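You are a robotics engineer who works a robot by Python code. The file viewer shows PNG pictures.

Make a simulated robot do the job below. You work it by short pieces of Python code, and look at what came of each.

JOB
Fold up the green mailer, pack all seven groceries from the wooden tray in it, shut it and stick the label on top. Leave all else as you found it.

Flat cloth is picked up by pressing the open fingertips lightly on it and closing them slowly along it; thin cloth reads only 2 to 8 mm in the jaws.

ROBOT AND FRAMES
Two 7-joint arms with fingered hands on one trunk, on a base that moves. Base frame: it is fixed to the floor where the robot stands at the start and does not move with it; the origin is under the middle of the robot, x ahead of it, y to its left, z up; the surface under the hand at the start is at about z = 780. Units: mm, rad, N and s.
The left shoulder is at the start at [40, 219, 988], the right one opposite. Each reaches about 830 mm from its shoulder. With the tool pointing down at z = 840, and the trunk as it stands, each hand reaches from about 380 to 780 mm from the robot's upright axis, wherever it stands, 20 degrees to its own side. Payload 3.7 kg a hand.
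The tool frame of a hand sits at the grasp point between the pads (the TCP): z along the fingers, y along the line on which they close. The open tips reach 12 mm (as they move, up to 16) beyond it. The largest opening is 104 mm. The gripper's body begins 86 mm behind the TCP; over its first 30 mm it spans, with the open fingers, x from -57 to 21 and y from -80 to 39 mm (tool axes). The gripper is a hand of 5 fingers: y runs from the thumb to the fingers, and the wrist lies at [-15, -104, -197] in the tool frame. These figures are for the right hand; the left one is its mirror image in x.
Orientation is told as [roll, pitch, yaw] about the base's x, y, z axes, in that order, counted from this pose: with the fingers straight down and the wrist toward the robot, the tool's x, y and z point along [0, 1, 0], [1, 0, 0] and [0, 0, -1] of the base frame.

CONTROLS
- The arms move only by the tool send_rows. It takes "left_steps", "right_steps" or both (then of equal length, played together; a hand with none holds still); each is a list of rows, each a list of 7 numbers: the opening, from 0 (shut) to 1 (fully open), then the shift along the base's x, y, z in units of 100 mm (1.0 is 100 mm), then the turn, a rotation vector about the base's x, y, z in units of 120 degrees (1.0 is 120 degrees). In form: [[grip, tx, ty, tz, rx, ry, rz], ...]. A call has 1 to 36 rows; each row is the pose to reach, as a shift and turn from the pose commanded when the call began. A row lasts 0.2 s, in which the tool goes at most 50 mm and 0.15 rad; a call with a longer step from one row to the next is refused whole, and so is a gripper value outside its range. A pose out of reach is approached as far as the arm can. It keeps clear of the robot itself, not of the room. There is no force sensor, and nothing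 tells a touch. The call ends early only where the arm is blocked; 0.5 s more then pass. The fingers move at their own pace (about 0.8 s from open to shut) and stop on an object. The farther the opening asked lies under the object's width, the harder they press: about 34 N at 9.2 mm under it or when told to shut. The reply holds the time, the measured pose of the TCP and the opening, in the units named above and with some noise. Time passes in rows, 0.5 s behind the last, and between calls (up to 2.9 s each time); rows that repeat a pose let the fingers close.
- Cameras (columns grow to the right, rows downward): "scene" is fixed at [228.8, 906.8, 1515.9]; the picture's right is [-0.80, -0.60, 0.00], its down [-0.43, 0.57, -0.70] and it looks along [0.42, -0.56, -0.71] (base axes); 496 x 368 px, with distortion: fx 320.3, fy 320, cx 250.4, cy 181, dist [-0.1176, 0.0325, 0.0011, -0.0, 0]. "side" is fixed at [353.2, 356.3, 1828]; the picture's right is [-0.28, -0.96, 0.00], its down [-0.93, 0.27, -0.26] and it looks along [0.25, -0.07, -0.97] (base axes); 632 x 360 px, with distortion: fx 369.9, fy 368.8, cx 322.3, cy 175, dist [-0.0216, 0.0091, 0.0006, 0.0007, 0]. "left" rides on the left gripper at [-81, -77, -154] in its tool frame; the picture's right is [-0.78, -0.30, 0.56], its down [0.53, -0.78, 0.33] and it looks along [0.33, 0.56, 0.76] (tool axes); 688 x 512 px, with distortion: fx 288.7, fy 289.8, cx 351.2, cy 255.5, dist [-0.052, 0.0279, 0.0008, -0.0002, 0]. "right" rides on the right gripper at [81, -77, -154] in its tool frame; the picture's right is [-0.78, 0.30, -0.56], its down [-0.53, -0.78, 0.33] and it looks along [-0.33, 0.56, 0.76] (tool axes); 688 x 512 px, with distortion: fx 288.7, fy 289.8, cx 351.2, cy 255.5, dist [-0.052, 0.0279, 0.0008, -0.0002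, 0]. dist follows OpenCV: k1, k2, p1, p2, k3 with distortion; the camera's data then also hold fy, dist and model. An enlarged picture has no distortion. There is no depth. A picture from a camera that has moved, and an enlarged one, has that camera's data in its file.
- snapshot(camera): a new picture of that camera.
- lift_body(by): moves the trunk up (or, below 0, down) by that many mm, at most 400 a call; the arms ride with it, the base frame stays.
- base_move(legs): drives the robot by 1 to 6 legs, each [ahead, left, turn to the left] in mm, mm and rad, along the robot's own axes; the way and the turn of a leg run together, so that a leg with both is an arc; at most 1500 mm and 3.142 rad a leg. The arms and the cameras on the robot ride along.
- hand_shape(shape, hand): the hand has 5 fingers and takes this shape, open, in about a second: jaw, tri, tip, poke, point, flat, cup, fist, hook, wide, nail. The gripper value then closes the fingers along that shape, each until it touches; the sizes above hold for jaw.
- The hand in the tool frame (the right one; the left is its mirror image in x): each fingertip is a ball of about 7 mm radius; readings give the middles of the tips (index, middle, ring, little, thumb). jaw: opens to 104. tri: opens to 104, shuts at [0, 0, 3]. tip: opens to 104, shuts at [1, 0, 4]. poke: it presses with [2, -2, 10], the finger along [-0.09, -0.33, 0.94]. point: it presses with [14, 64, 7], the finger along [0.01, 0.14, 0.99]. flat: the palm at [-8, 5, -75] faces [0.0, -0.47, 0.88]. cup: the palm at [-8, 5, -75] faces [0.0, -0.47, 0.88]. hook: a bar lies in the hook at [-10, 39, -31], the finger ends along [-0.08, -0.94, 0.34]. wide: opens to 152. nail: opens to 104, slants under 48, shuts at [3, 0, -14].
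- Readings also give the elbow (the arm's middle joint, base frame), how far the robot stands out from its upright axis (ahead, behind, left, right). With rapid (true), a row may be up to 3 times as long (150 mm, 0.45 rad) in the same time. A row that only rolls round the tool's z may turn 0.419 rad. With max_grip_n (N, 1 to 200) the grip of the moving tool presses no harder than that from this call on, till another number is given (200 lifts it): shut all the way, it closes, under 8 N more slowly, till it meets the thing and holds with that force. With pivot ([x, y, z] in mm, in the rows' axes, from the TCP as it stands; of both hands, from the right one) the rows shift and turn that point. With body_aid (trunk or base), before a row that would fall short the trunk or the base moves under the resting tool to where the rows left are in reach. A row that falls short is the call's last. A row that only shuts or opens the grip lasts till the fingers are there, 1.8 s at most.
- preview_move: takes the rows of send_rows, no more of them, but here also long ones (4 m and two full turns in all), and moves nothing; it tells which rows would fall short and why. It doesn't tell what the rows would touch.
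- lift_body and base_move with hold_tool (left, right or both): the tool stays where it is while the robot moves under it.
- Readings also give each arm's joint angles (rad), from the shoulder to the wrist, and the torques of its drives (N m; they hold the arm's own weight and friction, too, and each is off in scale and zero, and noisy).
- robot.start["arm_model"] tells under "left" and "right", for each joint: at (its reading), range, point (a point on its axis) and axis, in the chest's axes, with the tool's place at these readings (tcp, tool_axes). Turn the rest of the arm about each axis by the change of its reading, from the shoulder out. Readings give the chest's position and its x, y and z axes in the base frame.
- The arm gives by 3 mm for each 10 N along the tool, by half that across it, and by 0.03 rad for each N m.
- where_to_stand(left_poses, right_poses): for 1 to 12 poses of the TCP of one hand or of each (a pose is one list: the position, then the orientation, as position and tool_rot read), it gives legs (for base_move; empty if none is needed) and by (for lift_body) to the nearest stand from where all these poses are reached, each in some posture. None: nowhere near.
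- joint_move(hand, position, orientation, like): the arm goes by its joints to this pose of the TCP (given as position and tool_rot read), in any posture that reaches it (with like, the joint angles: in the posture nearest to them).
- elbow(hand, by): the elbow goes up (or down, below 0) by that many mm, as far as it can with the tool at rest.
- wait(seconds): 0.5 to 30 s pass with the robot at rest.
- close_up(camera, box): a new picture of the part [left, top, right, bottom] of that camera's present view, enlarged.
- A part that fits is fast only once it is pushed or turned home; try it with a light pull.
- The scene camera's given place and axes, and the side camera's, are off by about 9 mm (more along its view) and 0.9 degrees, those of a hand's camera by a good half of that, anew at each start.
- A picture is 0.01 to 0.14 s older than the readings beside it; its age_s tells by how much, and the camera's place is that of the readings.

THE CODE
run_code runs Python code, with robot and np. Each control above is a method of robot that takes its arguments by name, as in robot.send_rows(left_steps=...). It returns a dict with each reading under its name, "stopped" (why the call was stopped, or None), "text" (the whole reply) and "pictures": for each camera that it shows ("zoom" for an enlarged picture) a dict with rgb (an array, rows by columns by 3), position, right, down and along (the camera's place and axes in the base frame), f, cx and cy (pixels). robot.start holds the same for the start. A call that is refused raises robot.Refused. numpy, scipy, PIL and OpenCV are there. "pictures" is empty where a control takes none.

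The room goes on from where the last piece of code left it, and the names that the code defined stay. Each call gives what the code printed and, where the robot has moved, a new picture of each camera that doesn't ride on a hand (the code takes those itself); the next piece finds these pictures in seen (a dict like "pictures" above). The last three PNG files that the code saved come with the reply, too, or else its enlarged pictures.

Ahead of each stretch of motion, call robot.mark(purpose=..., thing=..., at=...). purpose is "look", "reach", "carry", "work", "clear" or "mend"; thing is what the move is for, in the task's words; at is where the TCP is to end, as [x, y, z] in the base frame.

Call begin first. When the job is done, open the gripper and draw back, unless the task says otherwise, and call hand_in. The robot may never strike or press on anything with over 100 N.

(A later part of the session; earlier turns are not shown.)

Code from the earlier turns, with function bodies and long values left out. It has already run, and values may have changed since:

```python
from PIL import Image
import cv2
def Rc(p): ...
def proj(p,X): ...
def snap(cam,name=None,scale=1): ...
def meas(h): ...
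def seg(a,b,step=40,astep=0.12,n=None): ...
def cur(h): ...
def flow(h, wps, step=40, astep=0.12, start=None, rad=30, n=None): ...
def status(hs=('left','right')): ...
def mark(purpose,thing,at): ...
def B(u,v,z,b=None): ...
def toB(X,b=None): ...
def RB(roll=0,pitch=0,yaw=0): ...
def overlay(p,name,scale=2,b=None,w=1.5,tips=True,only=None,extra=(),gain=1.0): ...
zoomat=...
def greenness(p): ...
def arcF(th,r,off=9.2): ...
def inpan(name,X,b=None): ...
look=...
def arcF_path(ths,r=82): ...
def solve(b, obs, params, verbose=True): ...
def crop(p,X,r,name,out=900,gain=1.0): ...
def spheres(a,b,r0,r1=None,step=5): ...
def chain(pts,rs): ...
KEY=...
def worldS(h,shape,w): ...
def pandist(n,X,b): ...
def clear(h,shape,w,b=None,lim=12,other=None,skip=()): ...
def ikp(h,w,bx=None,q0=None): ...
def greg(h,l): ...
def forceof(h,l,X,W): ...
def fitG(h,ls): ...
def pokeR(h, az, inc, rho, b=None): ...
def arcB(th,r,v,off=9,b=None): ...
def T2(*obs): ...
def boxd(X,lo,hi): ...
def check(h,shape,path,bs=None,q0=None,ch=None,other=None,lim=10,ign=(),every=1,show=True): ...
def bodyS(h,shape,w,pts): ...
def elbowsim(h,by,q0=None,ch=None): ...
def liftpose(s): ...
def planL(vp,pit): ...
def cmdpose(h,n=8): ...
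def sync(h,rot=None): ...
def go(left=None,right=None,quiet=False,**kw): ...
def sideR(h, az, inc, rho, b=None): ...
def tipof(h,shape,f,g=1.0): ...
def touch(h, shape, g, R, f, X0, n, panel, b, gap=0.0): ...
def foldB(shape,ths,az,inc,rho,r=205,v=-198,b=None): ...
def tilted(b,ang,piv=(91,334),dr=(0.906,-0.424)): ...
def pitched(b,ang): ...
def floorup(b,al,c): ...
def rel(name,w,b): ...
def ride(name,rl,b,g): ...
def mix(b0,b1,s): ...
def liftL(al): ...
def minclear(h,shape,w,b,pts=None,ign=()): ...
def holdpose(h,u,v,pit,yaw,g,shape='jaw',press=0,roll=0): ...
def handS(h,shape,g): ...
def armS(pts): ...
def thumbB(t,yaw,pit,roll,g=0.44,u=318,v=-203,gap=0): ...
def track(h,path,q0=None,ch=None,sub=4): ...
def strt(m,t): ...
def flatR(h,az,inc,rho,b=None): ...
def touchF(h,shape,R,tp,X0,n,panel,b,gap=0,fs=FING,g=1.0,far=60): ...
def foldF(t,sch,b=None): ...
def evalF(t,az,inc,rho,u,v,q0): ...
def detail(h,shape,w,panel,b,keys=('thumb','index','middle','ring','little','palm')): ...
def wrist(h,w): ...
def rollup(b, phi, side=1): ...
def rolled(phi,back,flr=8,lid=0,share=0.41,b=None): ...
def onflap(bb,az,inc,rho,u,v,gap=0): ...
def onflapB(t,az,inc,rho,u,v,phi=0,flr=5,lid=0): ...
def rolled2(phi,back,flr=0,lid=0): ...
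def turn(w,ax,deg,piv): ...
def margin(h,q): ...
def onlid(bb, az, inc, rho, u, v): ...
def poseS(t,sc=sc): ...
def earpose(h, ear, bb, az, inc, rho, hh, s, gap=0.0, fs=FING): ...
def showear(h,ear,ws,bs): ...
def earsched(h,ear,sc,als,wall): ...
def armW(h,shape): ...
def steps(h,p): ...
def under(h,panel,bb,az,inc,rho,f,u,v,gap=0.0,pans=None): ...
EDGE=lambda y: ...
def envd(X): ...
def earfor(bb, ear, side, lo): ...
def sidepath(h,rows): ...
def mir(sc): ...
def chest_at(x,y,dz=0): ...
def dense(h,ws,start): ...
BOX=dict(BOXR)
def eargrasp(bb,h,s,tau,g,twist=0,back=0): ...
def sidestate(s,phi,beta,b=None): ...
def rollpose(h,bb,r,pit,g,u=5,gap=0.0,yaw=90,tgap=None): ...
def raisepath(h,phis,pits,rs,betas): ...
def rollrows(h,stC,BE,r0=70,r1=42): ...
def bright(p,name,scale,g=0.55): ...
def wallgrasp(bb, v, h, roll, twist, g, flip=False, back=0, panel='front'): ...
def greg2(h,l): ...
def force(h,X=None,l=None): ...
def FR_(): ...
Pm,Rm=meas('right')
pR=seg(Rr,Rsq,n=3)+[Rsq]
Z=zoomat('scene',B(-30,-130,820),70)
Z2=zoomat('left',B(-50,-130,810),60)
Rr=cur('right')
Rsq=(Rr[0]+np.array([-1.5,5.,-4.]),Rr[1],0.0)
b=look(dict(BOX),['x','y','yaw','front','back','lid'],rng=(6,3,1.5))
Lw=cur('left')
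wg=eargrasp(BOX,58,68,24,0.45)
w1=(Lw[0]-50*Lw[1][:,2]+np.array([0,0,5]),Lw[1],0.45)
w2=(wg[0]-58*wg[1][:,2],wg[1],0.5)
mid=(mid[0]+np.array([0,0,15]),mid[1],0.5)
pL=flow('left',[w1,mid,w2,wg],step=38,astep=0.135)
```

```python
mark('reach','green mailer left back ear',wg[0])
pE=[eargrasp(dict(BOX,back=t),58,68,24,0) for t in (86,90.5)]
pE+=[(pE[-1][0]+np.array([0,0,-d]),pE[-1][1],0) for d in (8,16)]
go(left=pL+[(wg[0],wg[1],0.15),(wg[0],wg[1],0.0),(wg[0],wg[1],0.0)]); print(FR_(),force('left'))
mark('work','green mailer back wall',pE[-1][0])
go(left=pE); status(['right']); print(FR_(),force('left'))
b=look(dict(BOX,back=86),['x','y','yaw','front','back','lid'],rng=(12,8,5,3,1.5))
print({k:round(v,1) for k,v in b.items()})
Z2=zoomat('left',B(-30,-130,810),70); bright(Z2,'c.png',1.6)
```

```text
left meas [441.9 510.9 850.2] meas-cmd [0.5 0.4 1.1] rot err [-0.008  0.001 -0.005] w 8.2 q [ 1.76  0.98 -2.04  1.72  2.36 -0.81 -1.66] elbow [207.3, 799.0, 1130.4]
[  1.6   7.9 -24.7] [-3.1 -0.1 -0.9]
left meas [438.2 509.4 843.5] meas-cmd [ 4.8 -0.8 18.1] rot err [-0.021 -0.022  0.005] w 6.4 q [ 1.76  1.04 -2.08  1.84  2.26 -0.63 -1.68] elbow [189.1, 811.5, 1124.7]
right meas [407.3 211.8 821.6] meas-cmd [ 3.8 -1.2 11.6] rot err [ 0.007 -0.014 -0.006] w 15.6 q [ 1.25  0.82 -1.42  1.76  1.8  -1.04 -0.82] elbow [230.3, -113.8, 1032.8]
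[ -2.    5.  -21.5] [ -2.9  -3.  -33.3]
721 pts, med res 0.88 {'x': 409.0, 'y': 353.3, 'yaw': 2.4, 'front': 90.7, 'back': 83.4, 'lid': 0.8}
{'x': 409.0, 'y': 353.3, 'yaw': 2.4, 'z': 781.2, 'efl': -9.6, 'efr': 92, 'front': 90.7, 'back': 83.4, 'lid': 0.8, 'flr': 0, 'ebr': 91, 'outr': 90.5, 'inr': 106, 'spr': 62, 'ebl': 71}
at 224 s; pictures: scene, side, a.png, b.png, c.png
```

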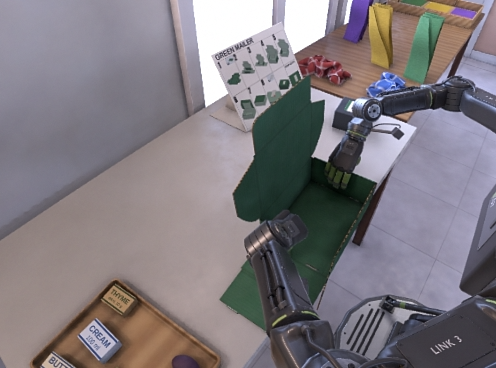

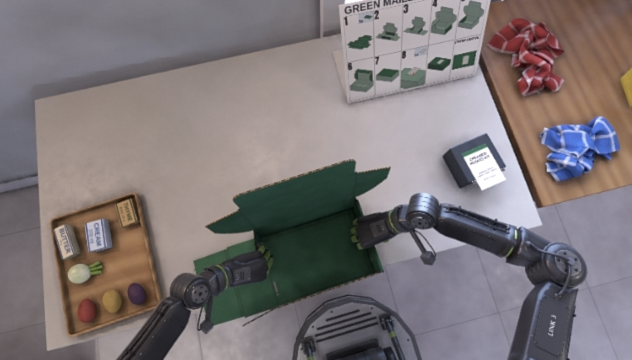

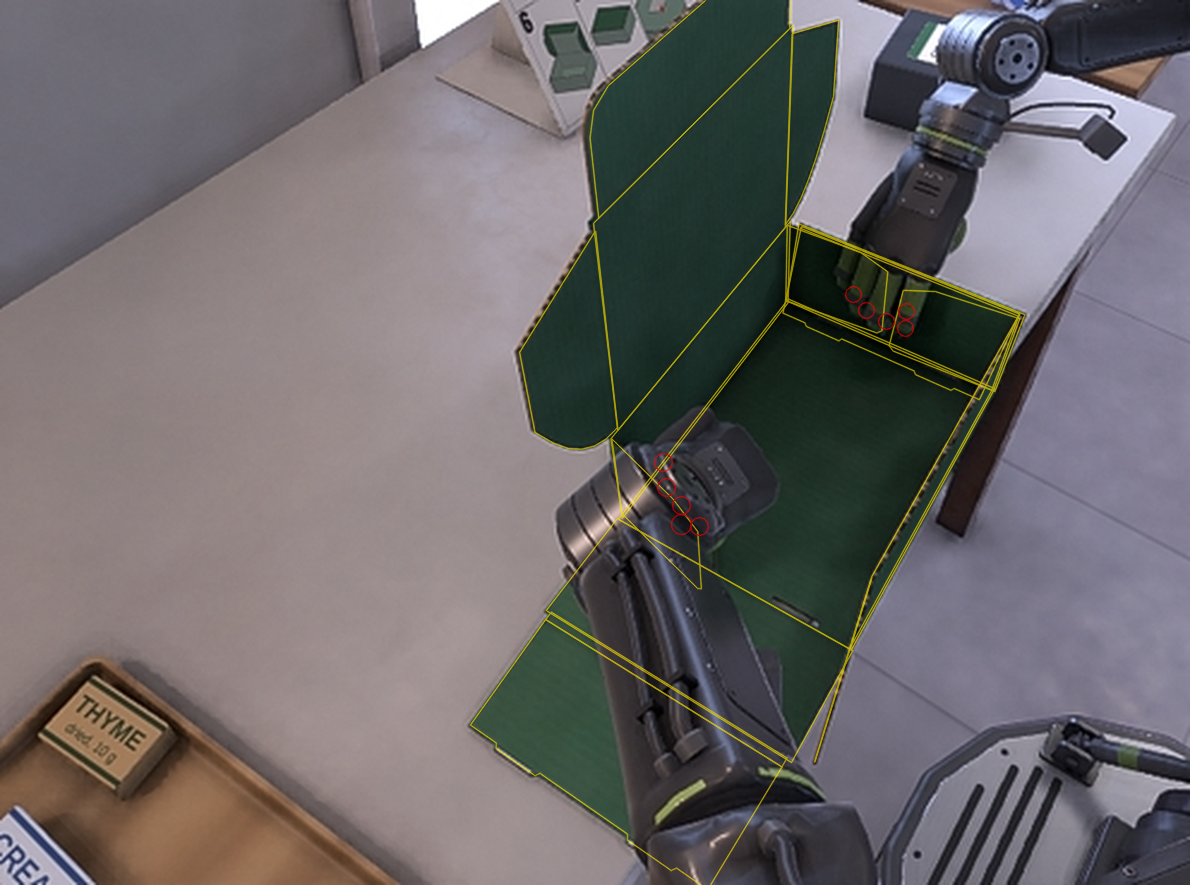

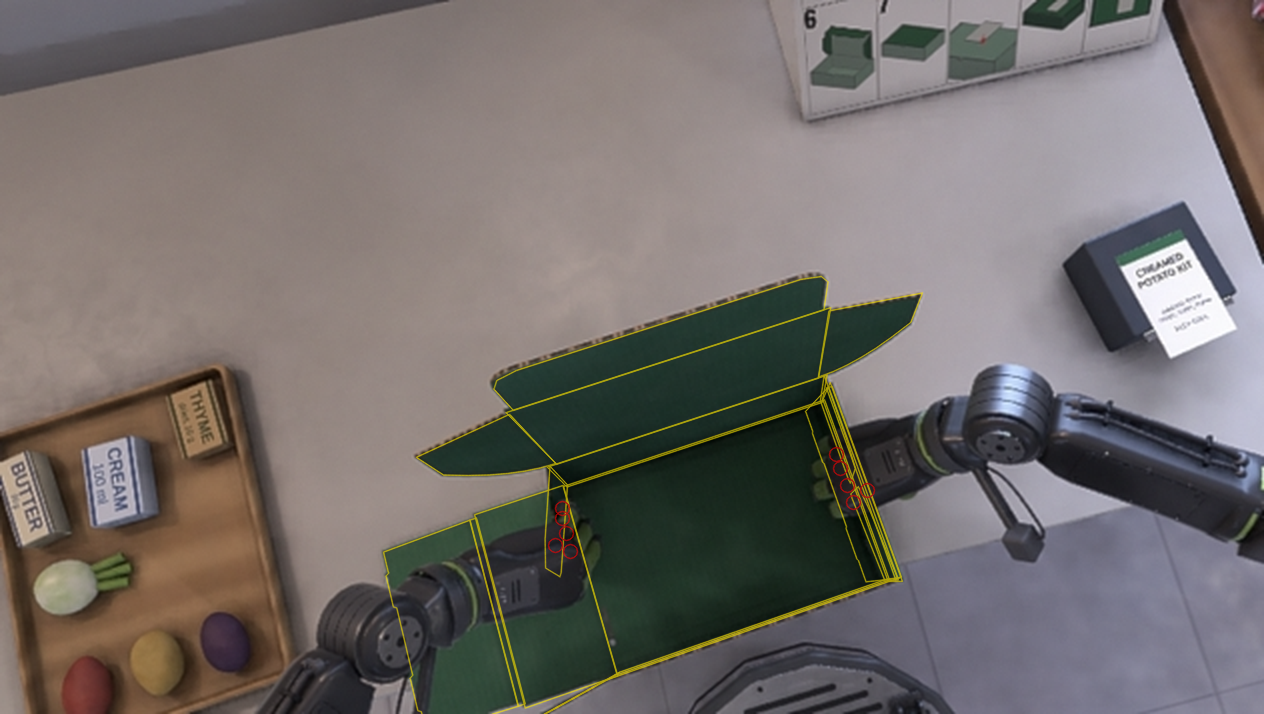

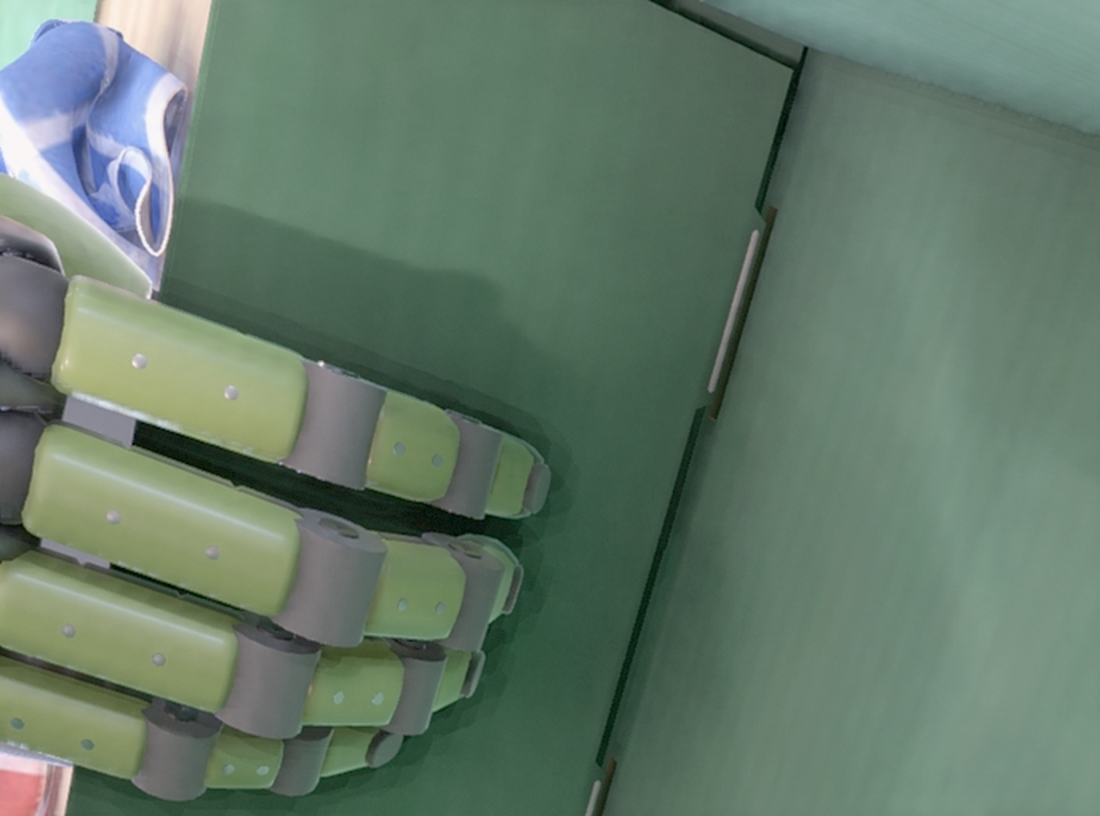

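```python
BOX.update(b)
Rr=cur('right'); Lw=cur('left')
RA=(np.array([406.,220.,822.]),Rr[1],0.0); RB_=(np.array([406.,222.5,822.]),Rr[1],0.21); L2=(Lw[0]+np.array([0,1,-5.]),Lw[1],0)
mark('work','green mailer back wall',L2[0])
go(right=[RA,(RB_[0],RB_[1],0.0),(RB_[0],RB_[1],0.12),RB_],left=[Lw,Lw,L2,L2]); print(FR_(),force('left'))
b=look(dict(BOX,back=87),['x','y','yaw','front','back','lid'],rng=(12,8,5,3,1.5))
print({k:round(v,1) for k,v in b.items()})
Z2=zoomat('left',B(-30,-130,810),70); bright(Z2,'c.png',1.6)
```

```text
left meas [433.8 510.8 830.5] meas-cmd [ 0.4 -0.4 10.1] rot err [-0.014 -0.013 -0.001] w 6.0 q [ 1.74  1.04 -2.09  1.84  2.25 -0.62 -1.69] elbow [191.8, 811.7, 1122.3]
right meas [404.6 222.8 823.4] meas-cmd [-1.4  0.3  1.4] rot err [-0.     0.001 -0.005] w 22.8 q [ 1.26  0.79 -1.43  1.76  1.78 -1.04 -0.79] elbow [239.4, -104.8, 1035.2]
[ 0.2  0.7 -1.2] [  4.5   3.6 -21.2]
640 pts, med res 0.83 {'x': 408.5, 'y': 356.8, 'yaw': 1.7, 'front': 87.3, 'back': 89.3, 'lid': 2.1}
{'x': 408.5, 'y': 356.8, 'yaw': 1.7, 'z': 781.2, 'efl': -9.6, 'efr': 92, 'front': 87.3, 'back': 89.3, 'lid': 2.1, 'flr': 0, 'ebr': 91, 'outr': 90.5, 'inr': 106, 'spr': 62, 'ebl': 71}
at 226 s; pictures: scene, side, a.png, b.png, c.png
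```

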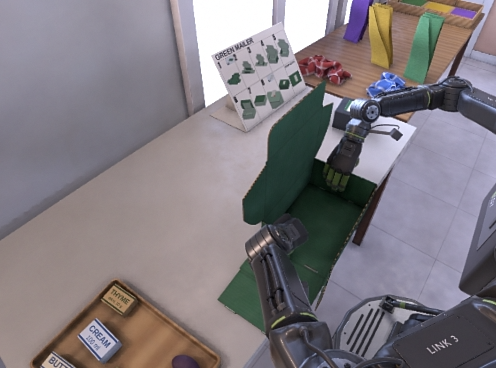

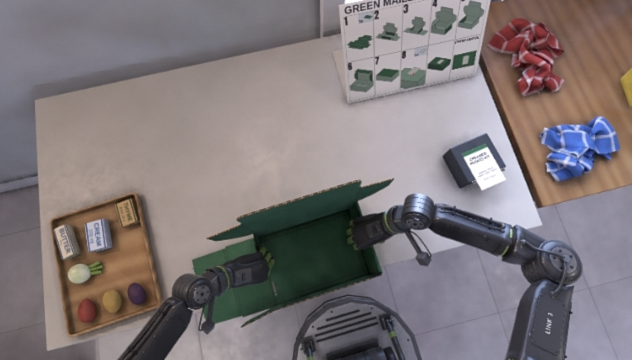

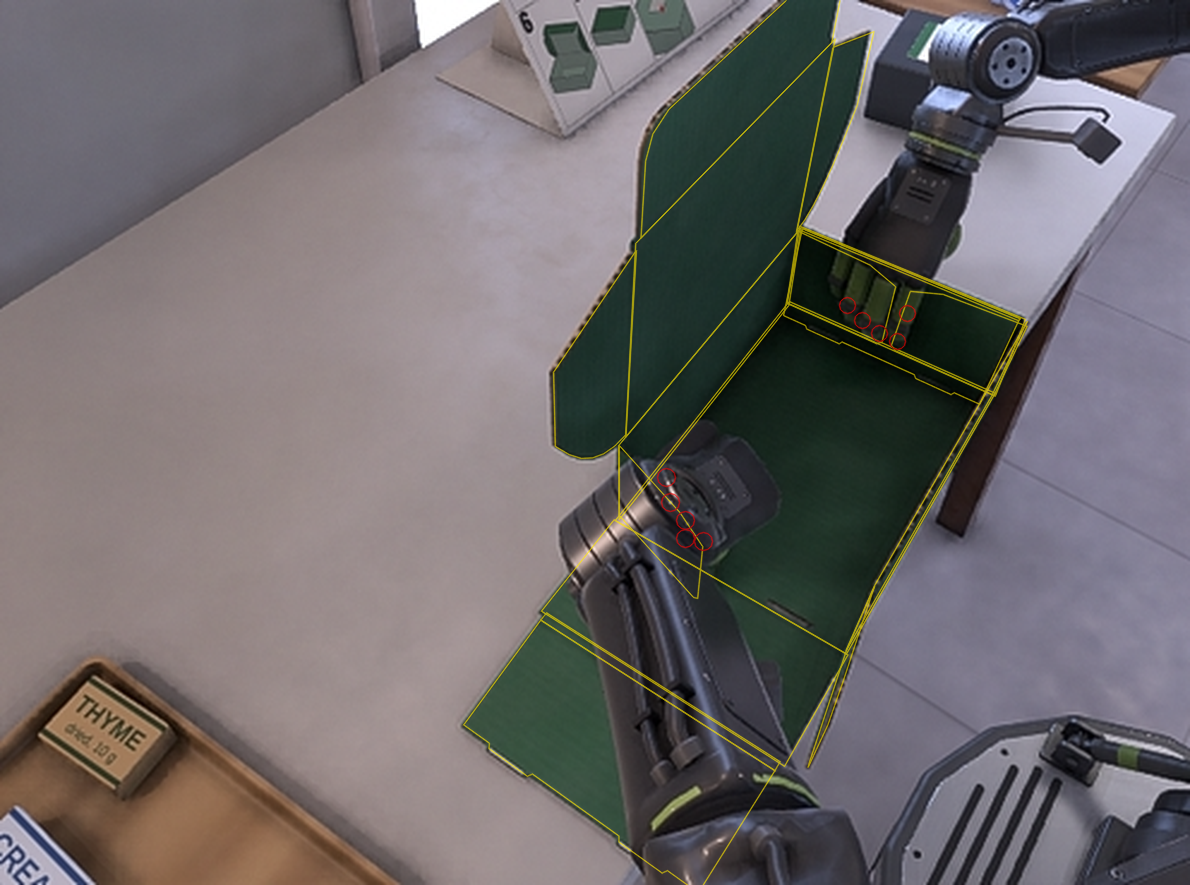

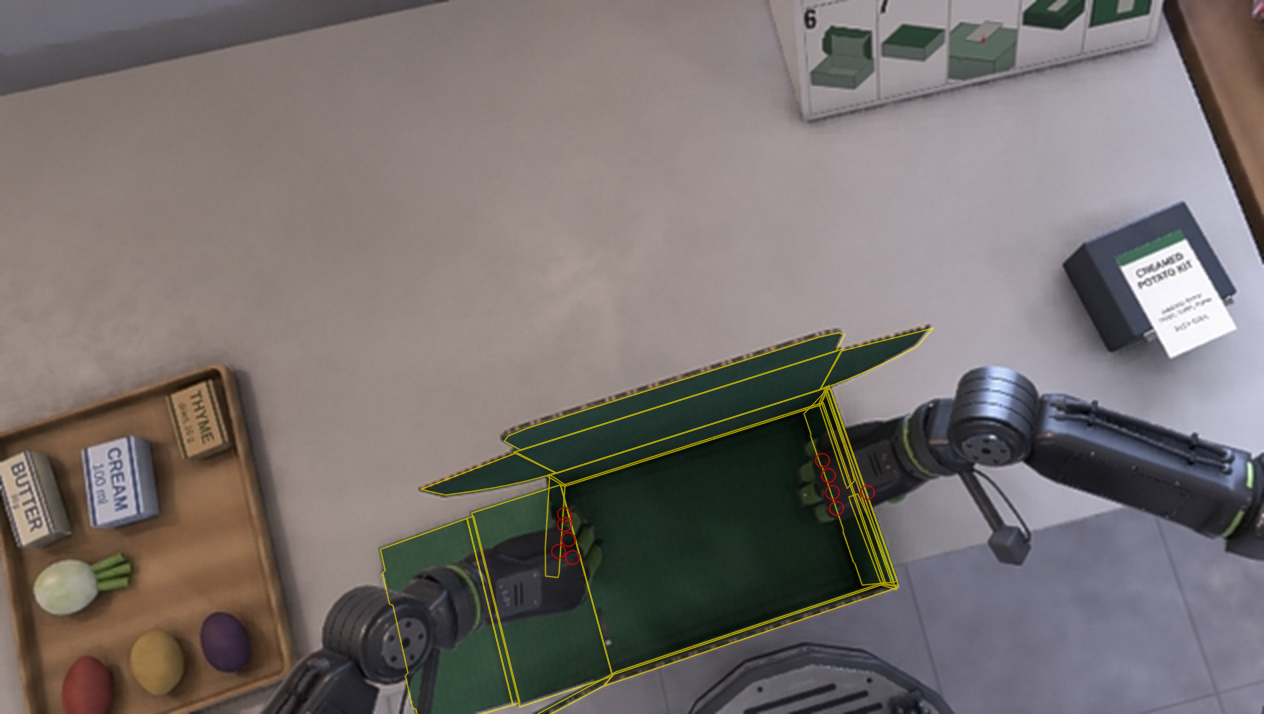

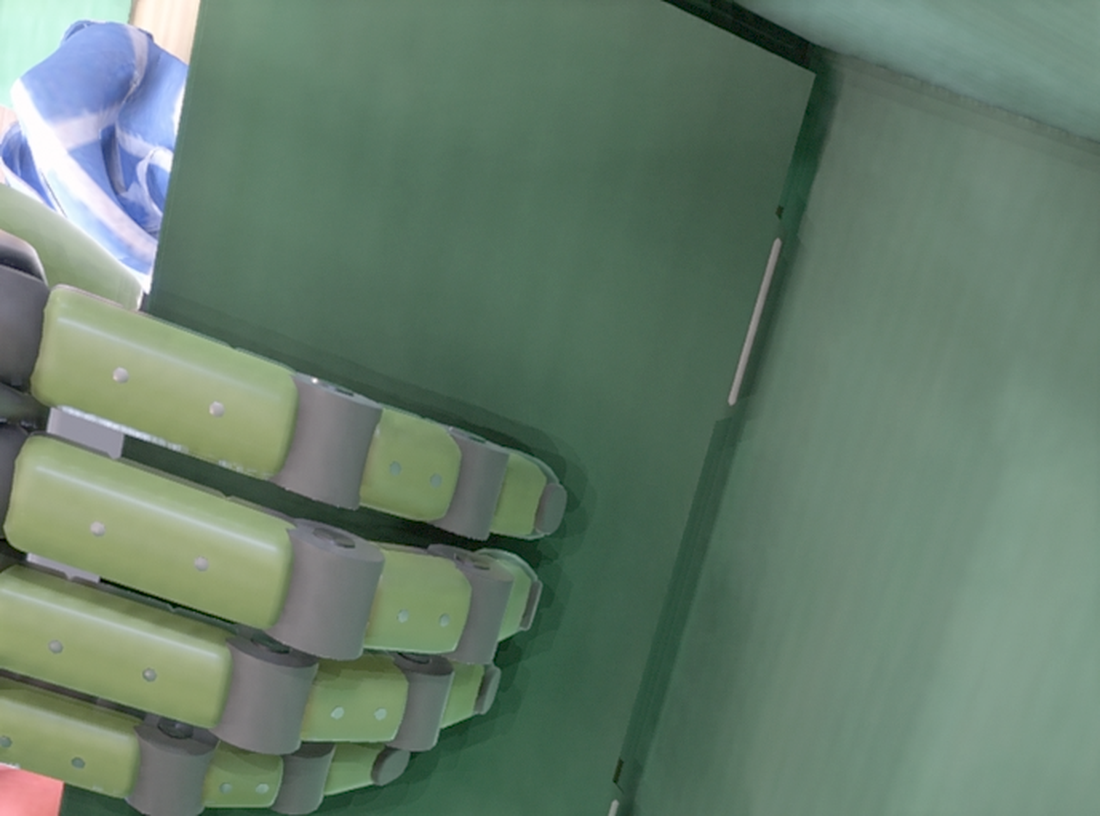

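```python
BOX.update(b)
Rr=cur('right'); 
R1_=(Rr[0]+np.array([-1,-3,0.]),Rr[1],0.0); R2_=(Rr[0]+np.array([-1,-5,-12.]),Rr[1],0.0)
mark('work','green mailer right inner wall',R2_[0])
r=go(right=[R1_,R1_,R2_,R2_]); print(FR_(),force('left')); print(r['text'][:600])
b=look(dict(BOX,spr=88,inr=92),['x','y','yaw','front','back','lid'],rng=(8,5,3,1.5))
print({k:round(v,1) for k,v in b.items()})
Z2=zoomat('left',B(-30,-130,810),70); bright(Z2,'c.png',1.6)
Z3=zoomat('right',B(-60,-140,850),70); bright(Z3,'a.png',1.5)
```

```text
right meas [406.5 216.6 819.6] meas-cmd [ 1.5 -0.9  9.6] rot err [ 0.005 -0.008 -0.007] w 13.0 q [ 1.25  0.81 -1.42  1.76  1.79 -1.04 -0.81] elbow [236.0, -111.0, 1032.6]
[  0.5   5.9 -17.1] [  2.2   2.3 -20.5]
time: 227.5
left_position: [434.1, 510.3, 831.3]
left_tool_rot: [0.446, -0.008, -1.862]
left_grip_width: 6.0
left_shape: jaw
left_fingertips: [[-8.2, 10.7, 3.8], [11.0, 7.4, 1.9], [27.0, 4.7, 0.0], [42.3, 7.6, -12.4], [0.2, -1.8, -1.2]]
left_joint angles: [1.738, 1.044, -2.089, 1.84, 2.253, -0.621, -1.688]
left_joint torques: [3.33, -1.82, -0.76, -0.47, -0.97, -0.82, 0.19]
left_elbow: [189.3, 810.7, 1124.9]
right_position: [406.5, 216.6, 819.6]
right_tool_rot: [-0.008, -0.005, 1.606]
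right_grip_width: 13.0
right_shape: jaw
right_fingertips: [[8.0, 11.0, 2.0], [-10.1, 10.6, 1.4], [-26.7, 10.9, 
624 pts, med res 0.88 {'x': 408.3, 'y': 357.1, 'yaw': 1.5, 'front': 87.3, 'back': 89.5, 'lid': 1.7}
{'x': 408.3, 'y': 357.1, 'yaw': 1.5, 'z': 781.2, 'efl': -9.6, 'efr': 92, 'front': 87.3, 'back': 89.5, 'lid': 1.7, 'flr': 0, 'ebr': 91, 'outr': 90.5, 'inr': 92, 'spr': 88, 'ebl': 71}
at 228 s; pictures: scene, side, b.png, c.png, a.png
```

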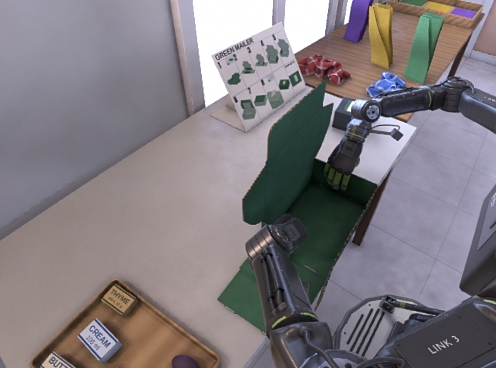

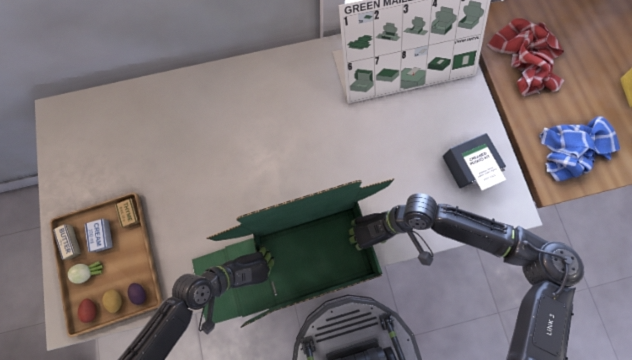

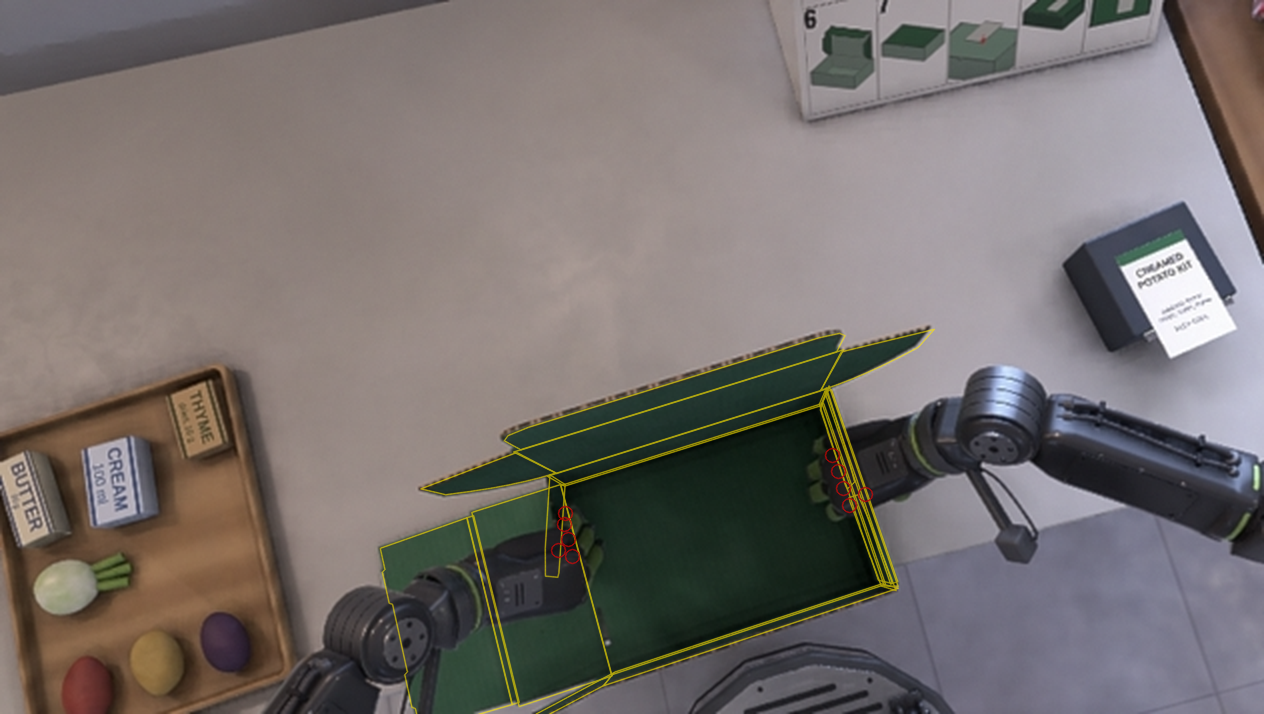

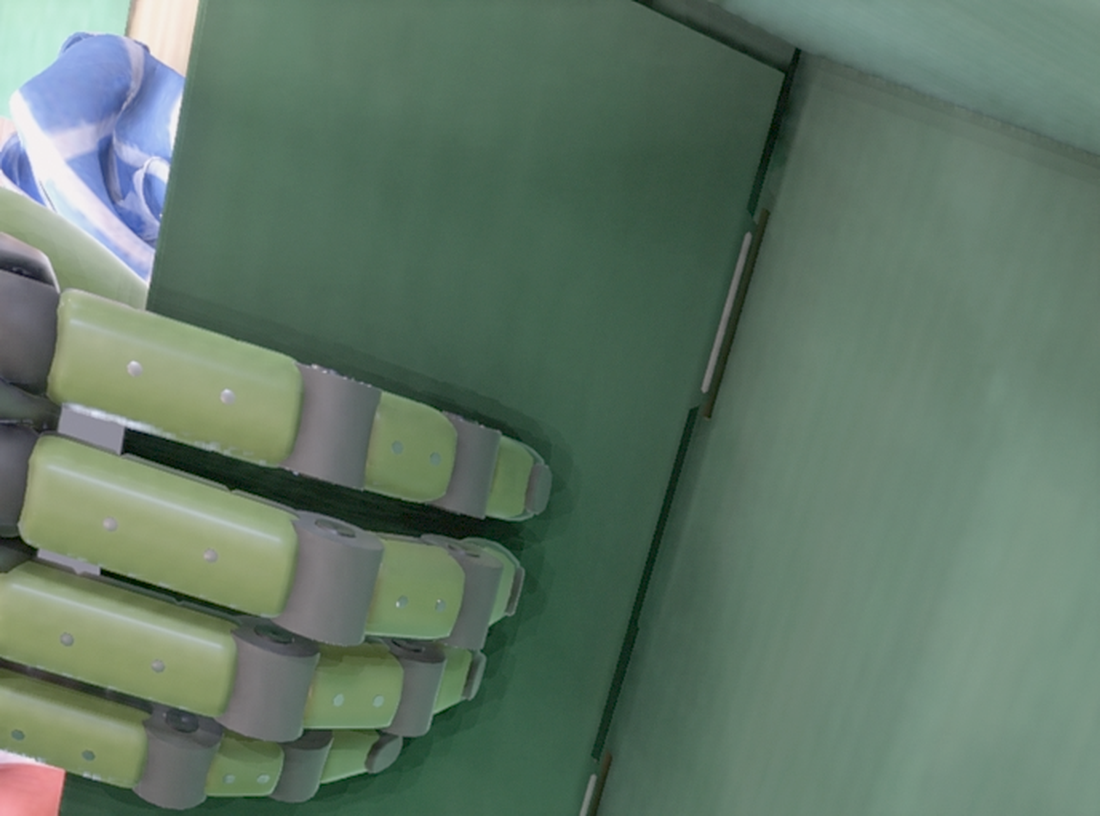

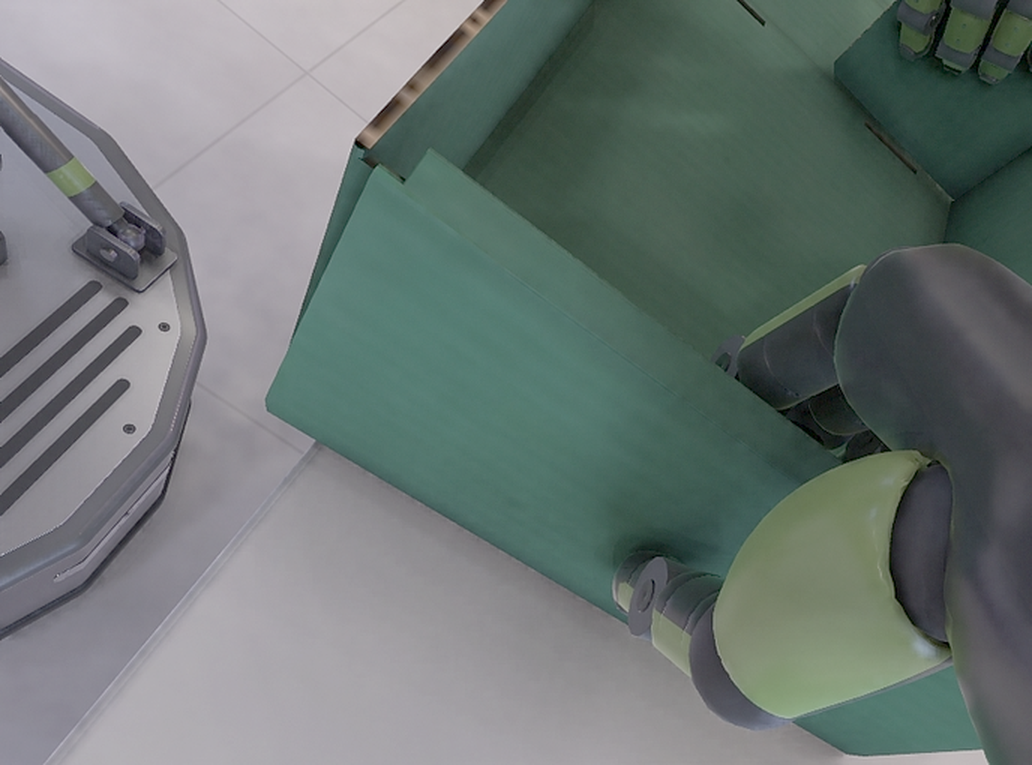

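```python
BOX.update(b); BOX.update(spr=62,inr=117)
for g in KEY['jaw']: print(g,KEY['jaw'][g]['thumb'],KEY['jaw'][g]['index'],KEY['jaw'][g]['little'])
Zr=snap('right'); im=np.clip((Zr['rgb']/255.)**0.6*255,0,255).astype(np.uint8); im=cv2.resize(im,None,fx=2,fy=2,interpolation=cv2.INTER_CUBIC)
S=worldS('right','jaw',(*meas('right'),0.12))
for k,c in(('thumb',(255,0,0)),('palm',(0,255,255)),('index',(255,255,0))):
    for s in S[k][::2]:
        q=(proj(Zr,s[:3])[0]+.5)*2-.5; d=(s[:3]-Zr['position'])@Rc(Zr)[2]; cv2.circle(im,(int(q[0]),int(q[1])),int(s[3]*Zr['f']*2/d),c,1)
Image.fromarray(im).save('a.png')
Z=zoomat('scene',B(0,-140,870),60); bright(Z,'b.png',1.6)
Z2=zoomat('left',B(0,-140,880),70); bright(Z2,'c.png',1.6)
```

```text
1.0 [(0, -26, -84), (0, -42, -46), (0, -53, -20), (0, -59, 2)] [(12, 31, -79), (8, 44, -36), (6, 53, -12), (6, 58, 3)] [(-47, 27, -78), (-45, 42, -50), (-44, 51, -32), (-43, 57, -19)]
0.0 [(0, -20, -82), (0, -19, -46), (0, -15, -19), (0, -8, 3)] [(12, 31, -79), (8, 23, -34), (6, 14, -10), (6, 7, 4)] [(-47, 27, -78), (-45, 24, -44), (-43, 17, -25), (-42, 10, -12)]
at 228 s; pictures: a.png, b.png, c.png
```

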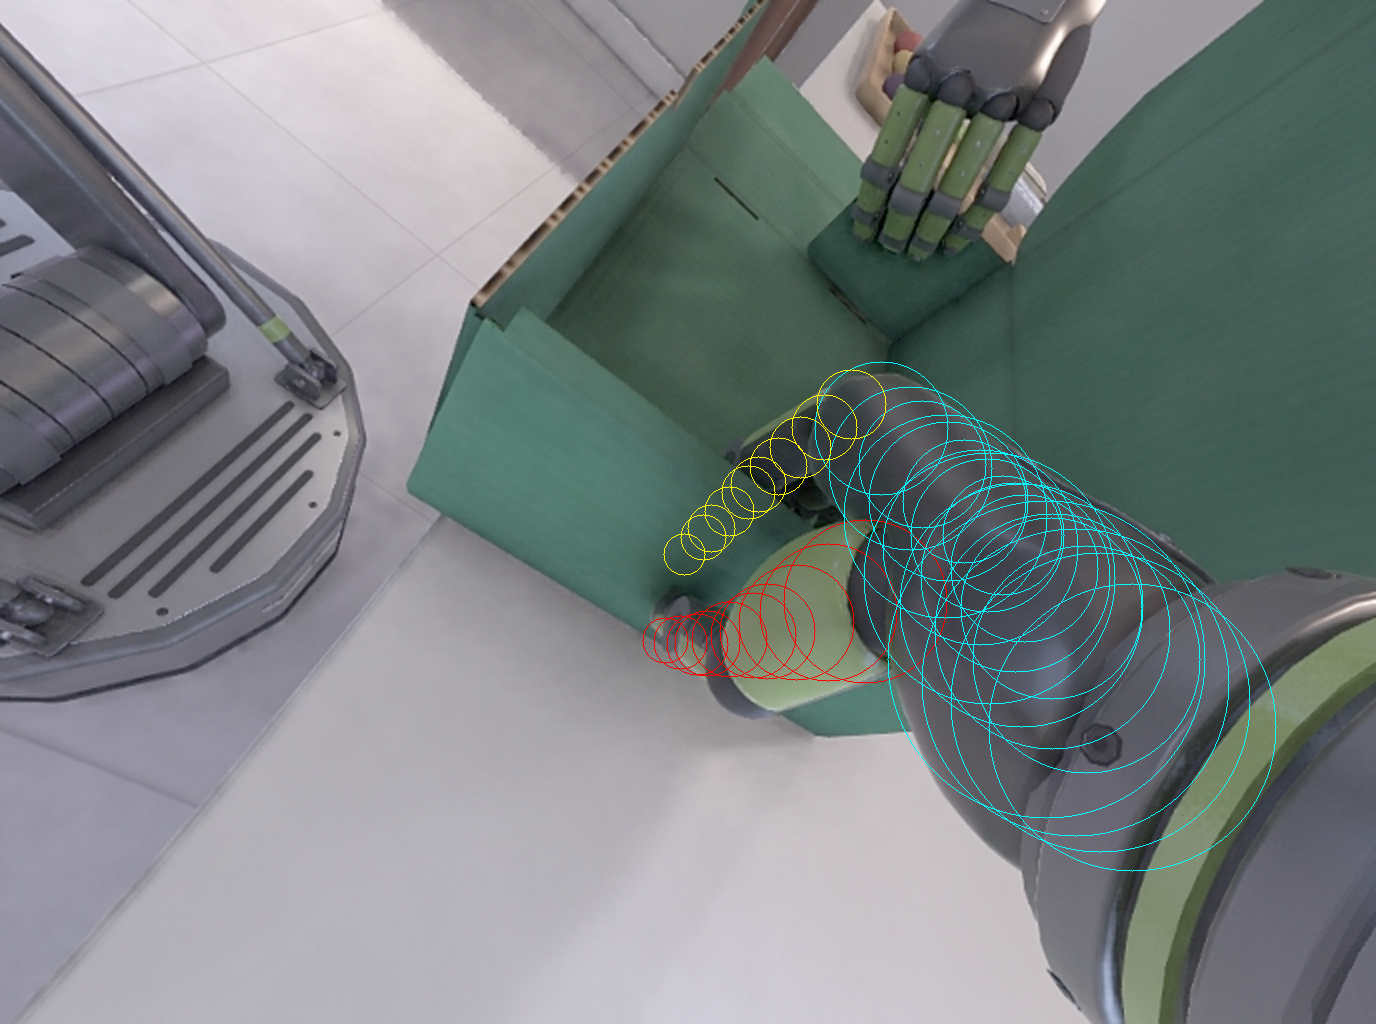

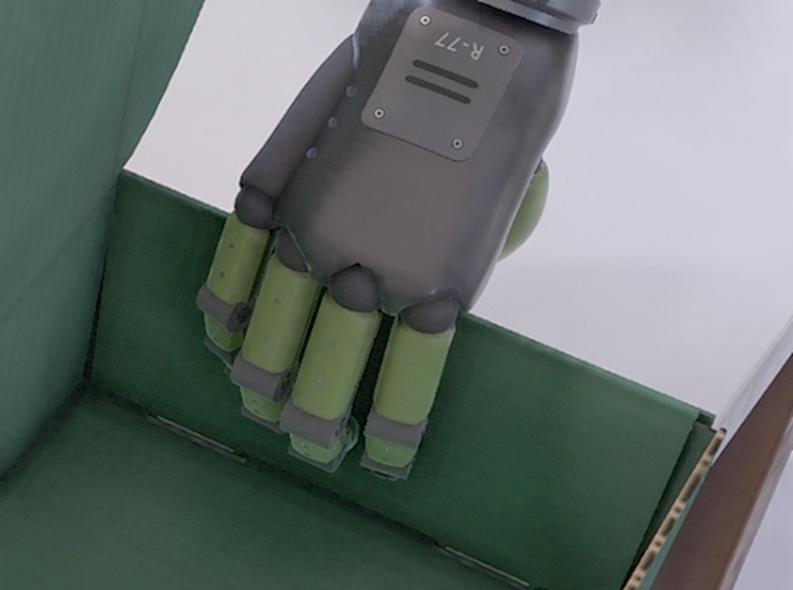

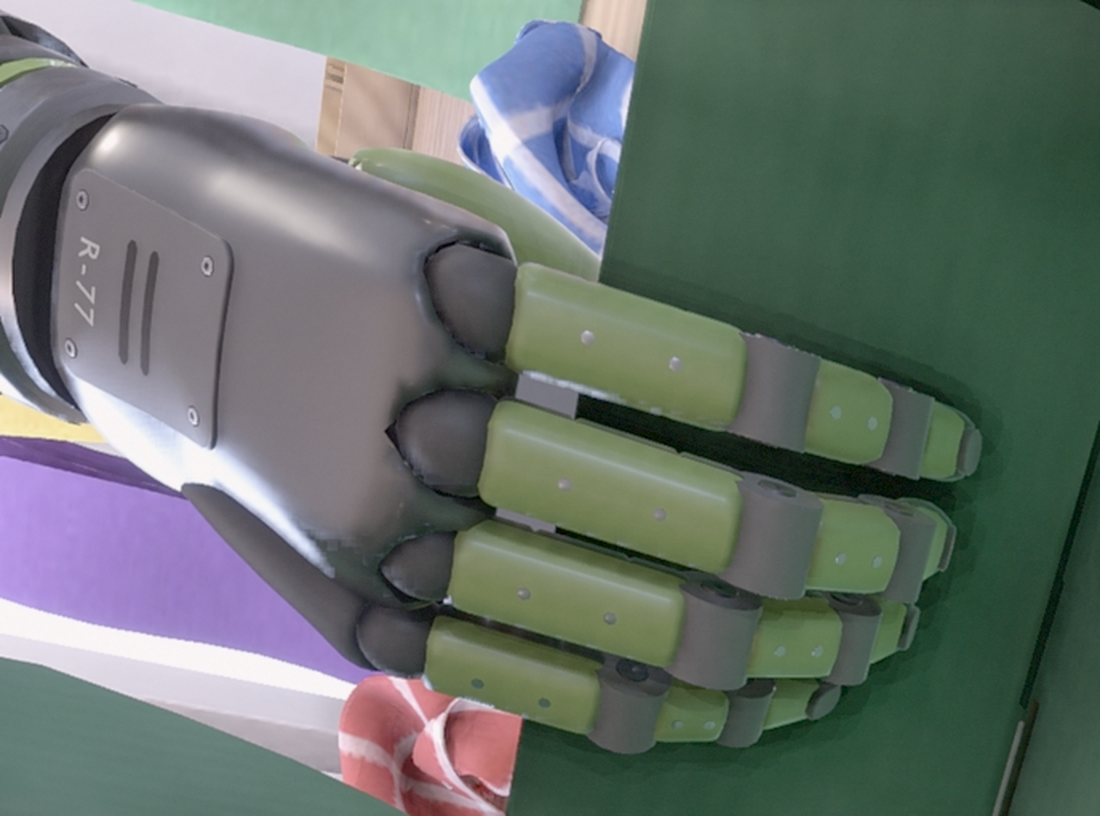

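```python
Rr=cur('right'); R1_=(np.array([404.,213.,783.]),Rr[1],0.0)
mark('work','green mailer right inner wall',[406,216,801])
r=go(right=seg(Rr,R1_,n=4),max_grip_n=16); print(force('right',B(0,-140,878)),force('left'))
Z2=zoomat('left',B(-30,-130,810),70); bright(Z2,'c.png',1.6)
Z3=zoomat('right',B(-60,-140,850),70); bright(Z3,'a.png',1.5)
Z=zoomat('scene',B(0,-130,820),70); bright(Z,'b.png',1.6)
```

```text
right meas [405.5 216.2 797.6] meas-cmd [ 1.5  3.2 14.6] rot err [ 0.006 -0.018 -0.002] w 14.6 q [ 1.2   0.81 -1.43  1.74  1.76 -1.   -0.85] elbow [232.3, -109.5, 1024.0]
[ -0.3   1.6 -25.5] [  0.6   3.2 -18.8]
at 229 s; pictures: scene, side, c.png, a.png, b.png
```

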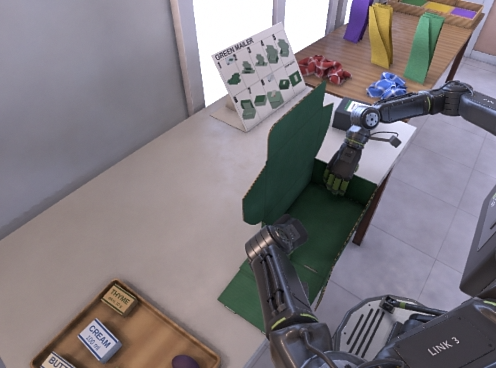

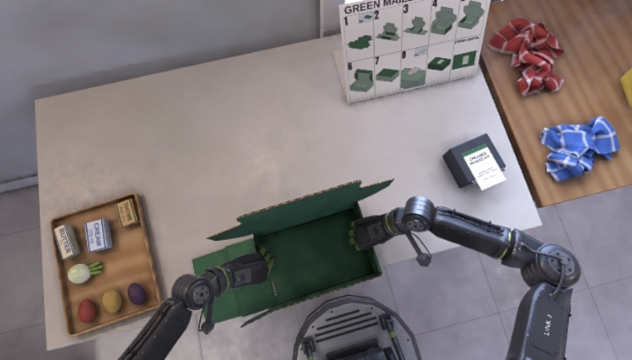

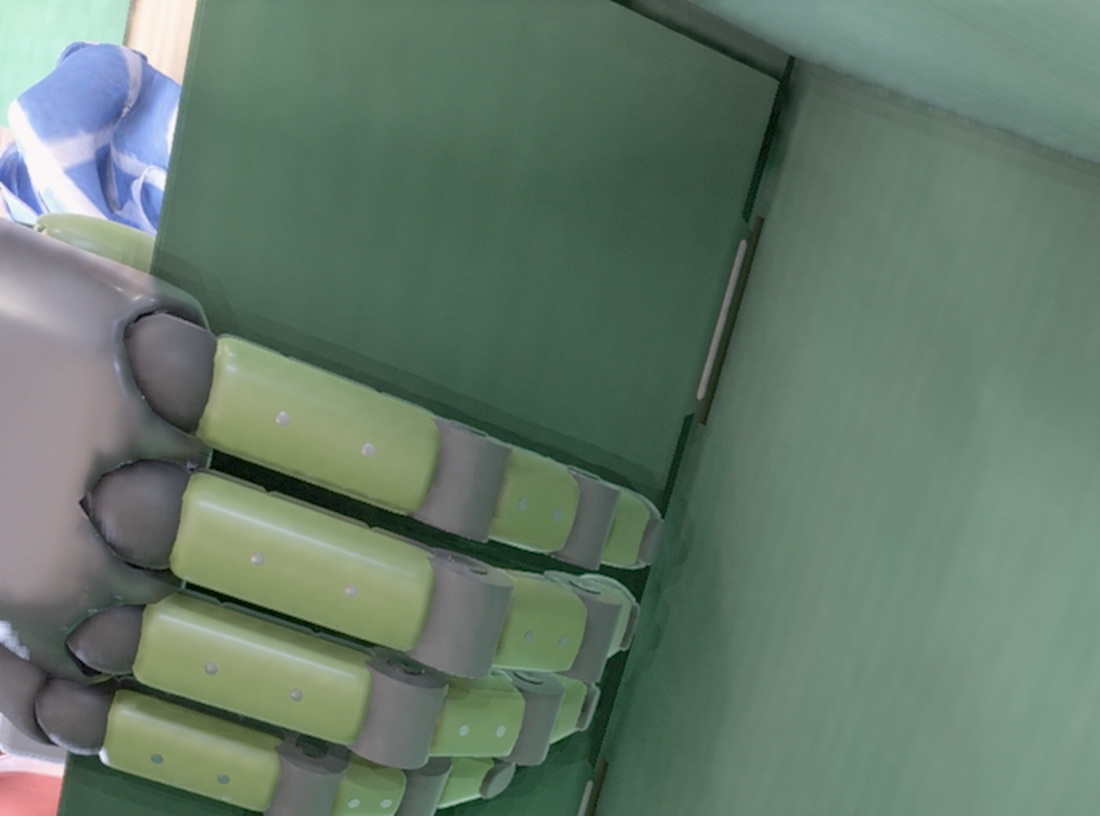

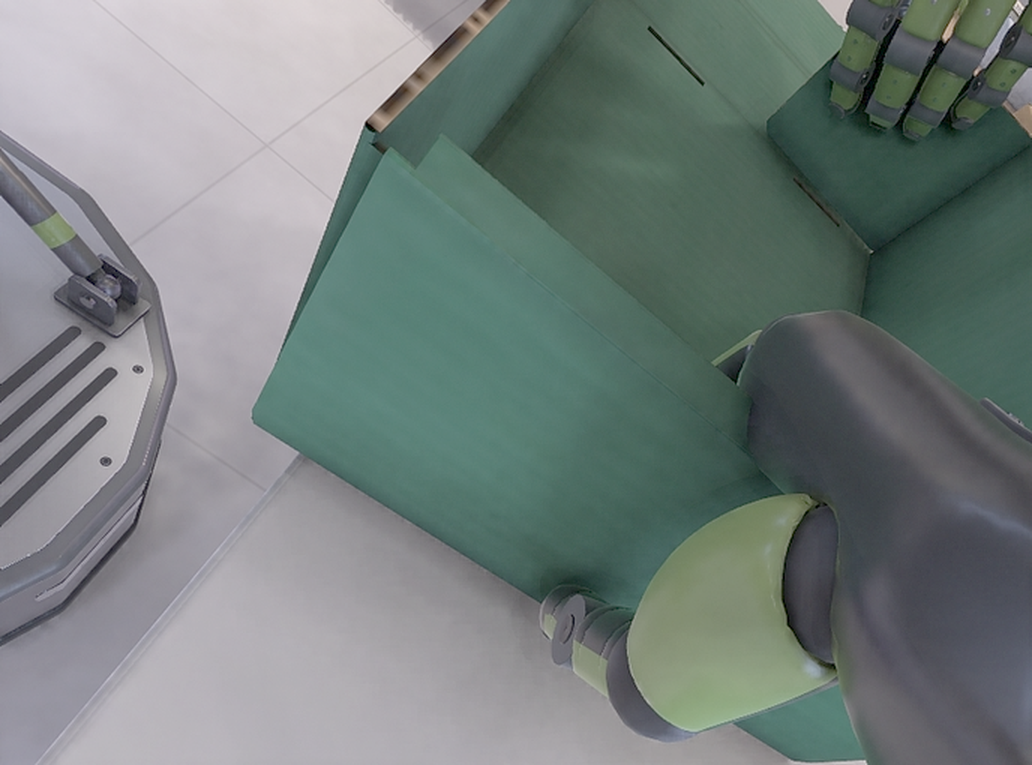

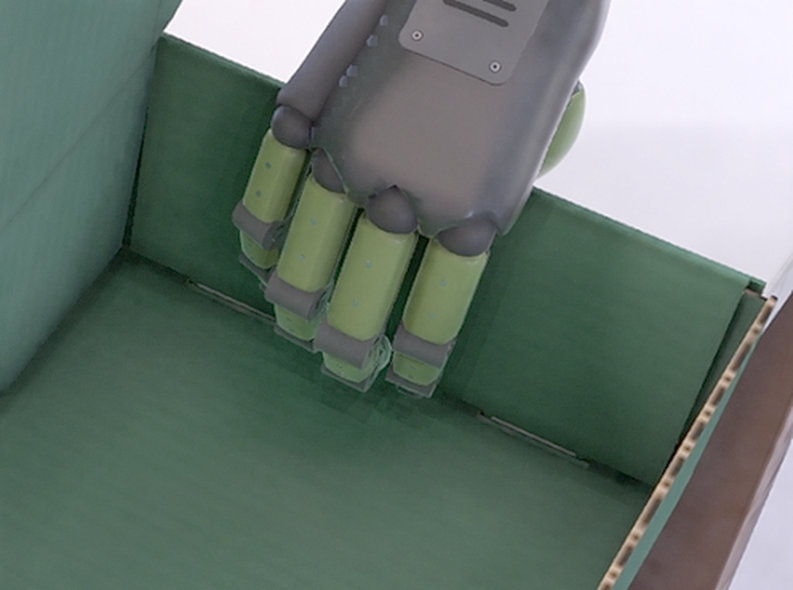

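```python
Rr=cur('right'); R1_=(Rr[0]+np.array([-1,-3,-16.]),Rr[1],0.0)
r=go(right=seg(Rr,R1_,n=3)); print(force('right',B(10,-140,878)),force('left')); print([l for l in r['text'].split('\n') if 'click' in l.lower() or 'sound' in l.lower()])
Z2=zoomat('left',B(-30,-130,810),70); bright(Z2,'c.png',1.6)
Z3=zoomat('right',B(-60,-140,850),70); bright(Z3,'a.png',1.5)
Z=zoomat('scene',B(0,-130,820),70); bright(Z,'b.png',1.6)
```

```text
right meas [405.7 217.6 795.6] meas-cmd [ 2.7  7.6 28.6] rot err [ 0.004 -0.03  -0.002] w 14.2 q [ 1.19  0.8  -1.43  1.74  1.75 -0.99 -0.85] elbow [230.4, -106.0, 1021.2]
[  4.9  -0.2 -48.3] [  0.2   2.9 -19.5]
[]
at 230 s; pictures: scene, side, c.png, a.png, b.png
```

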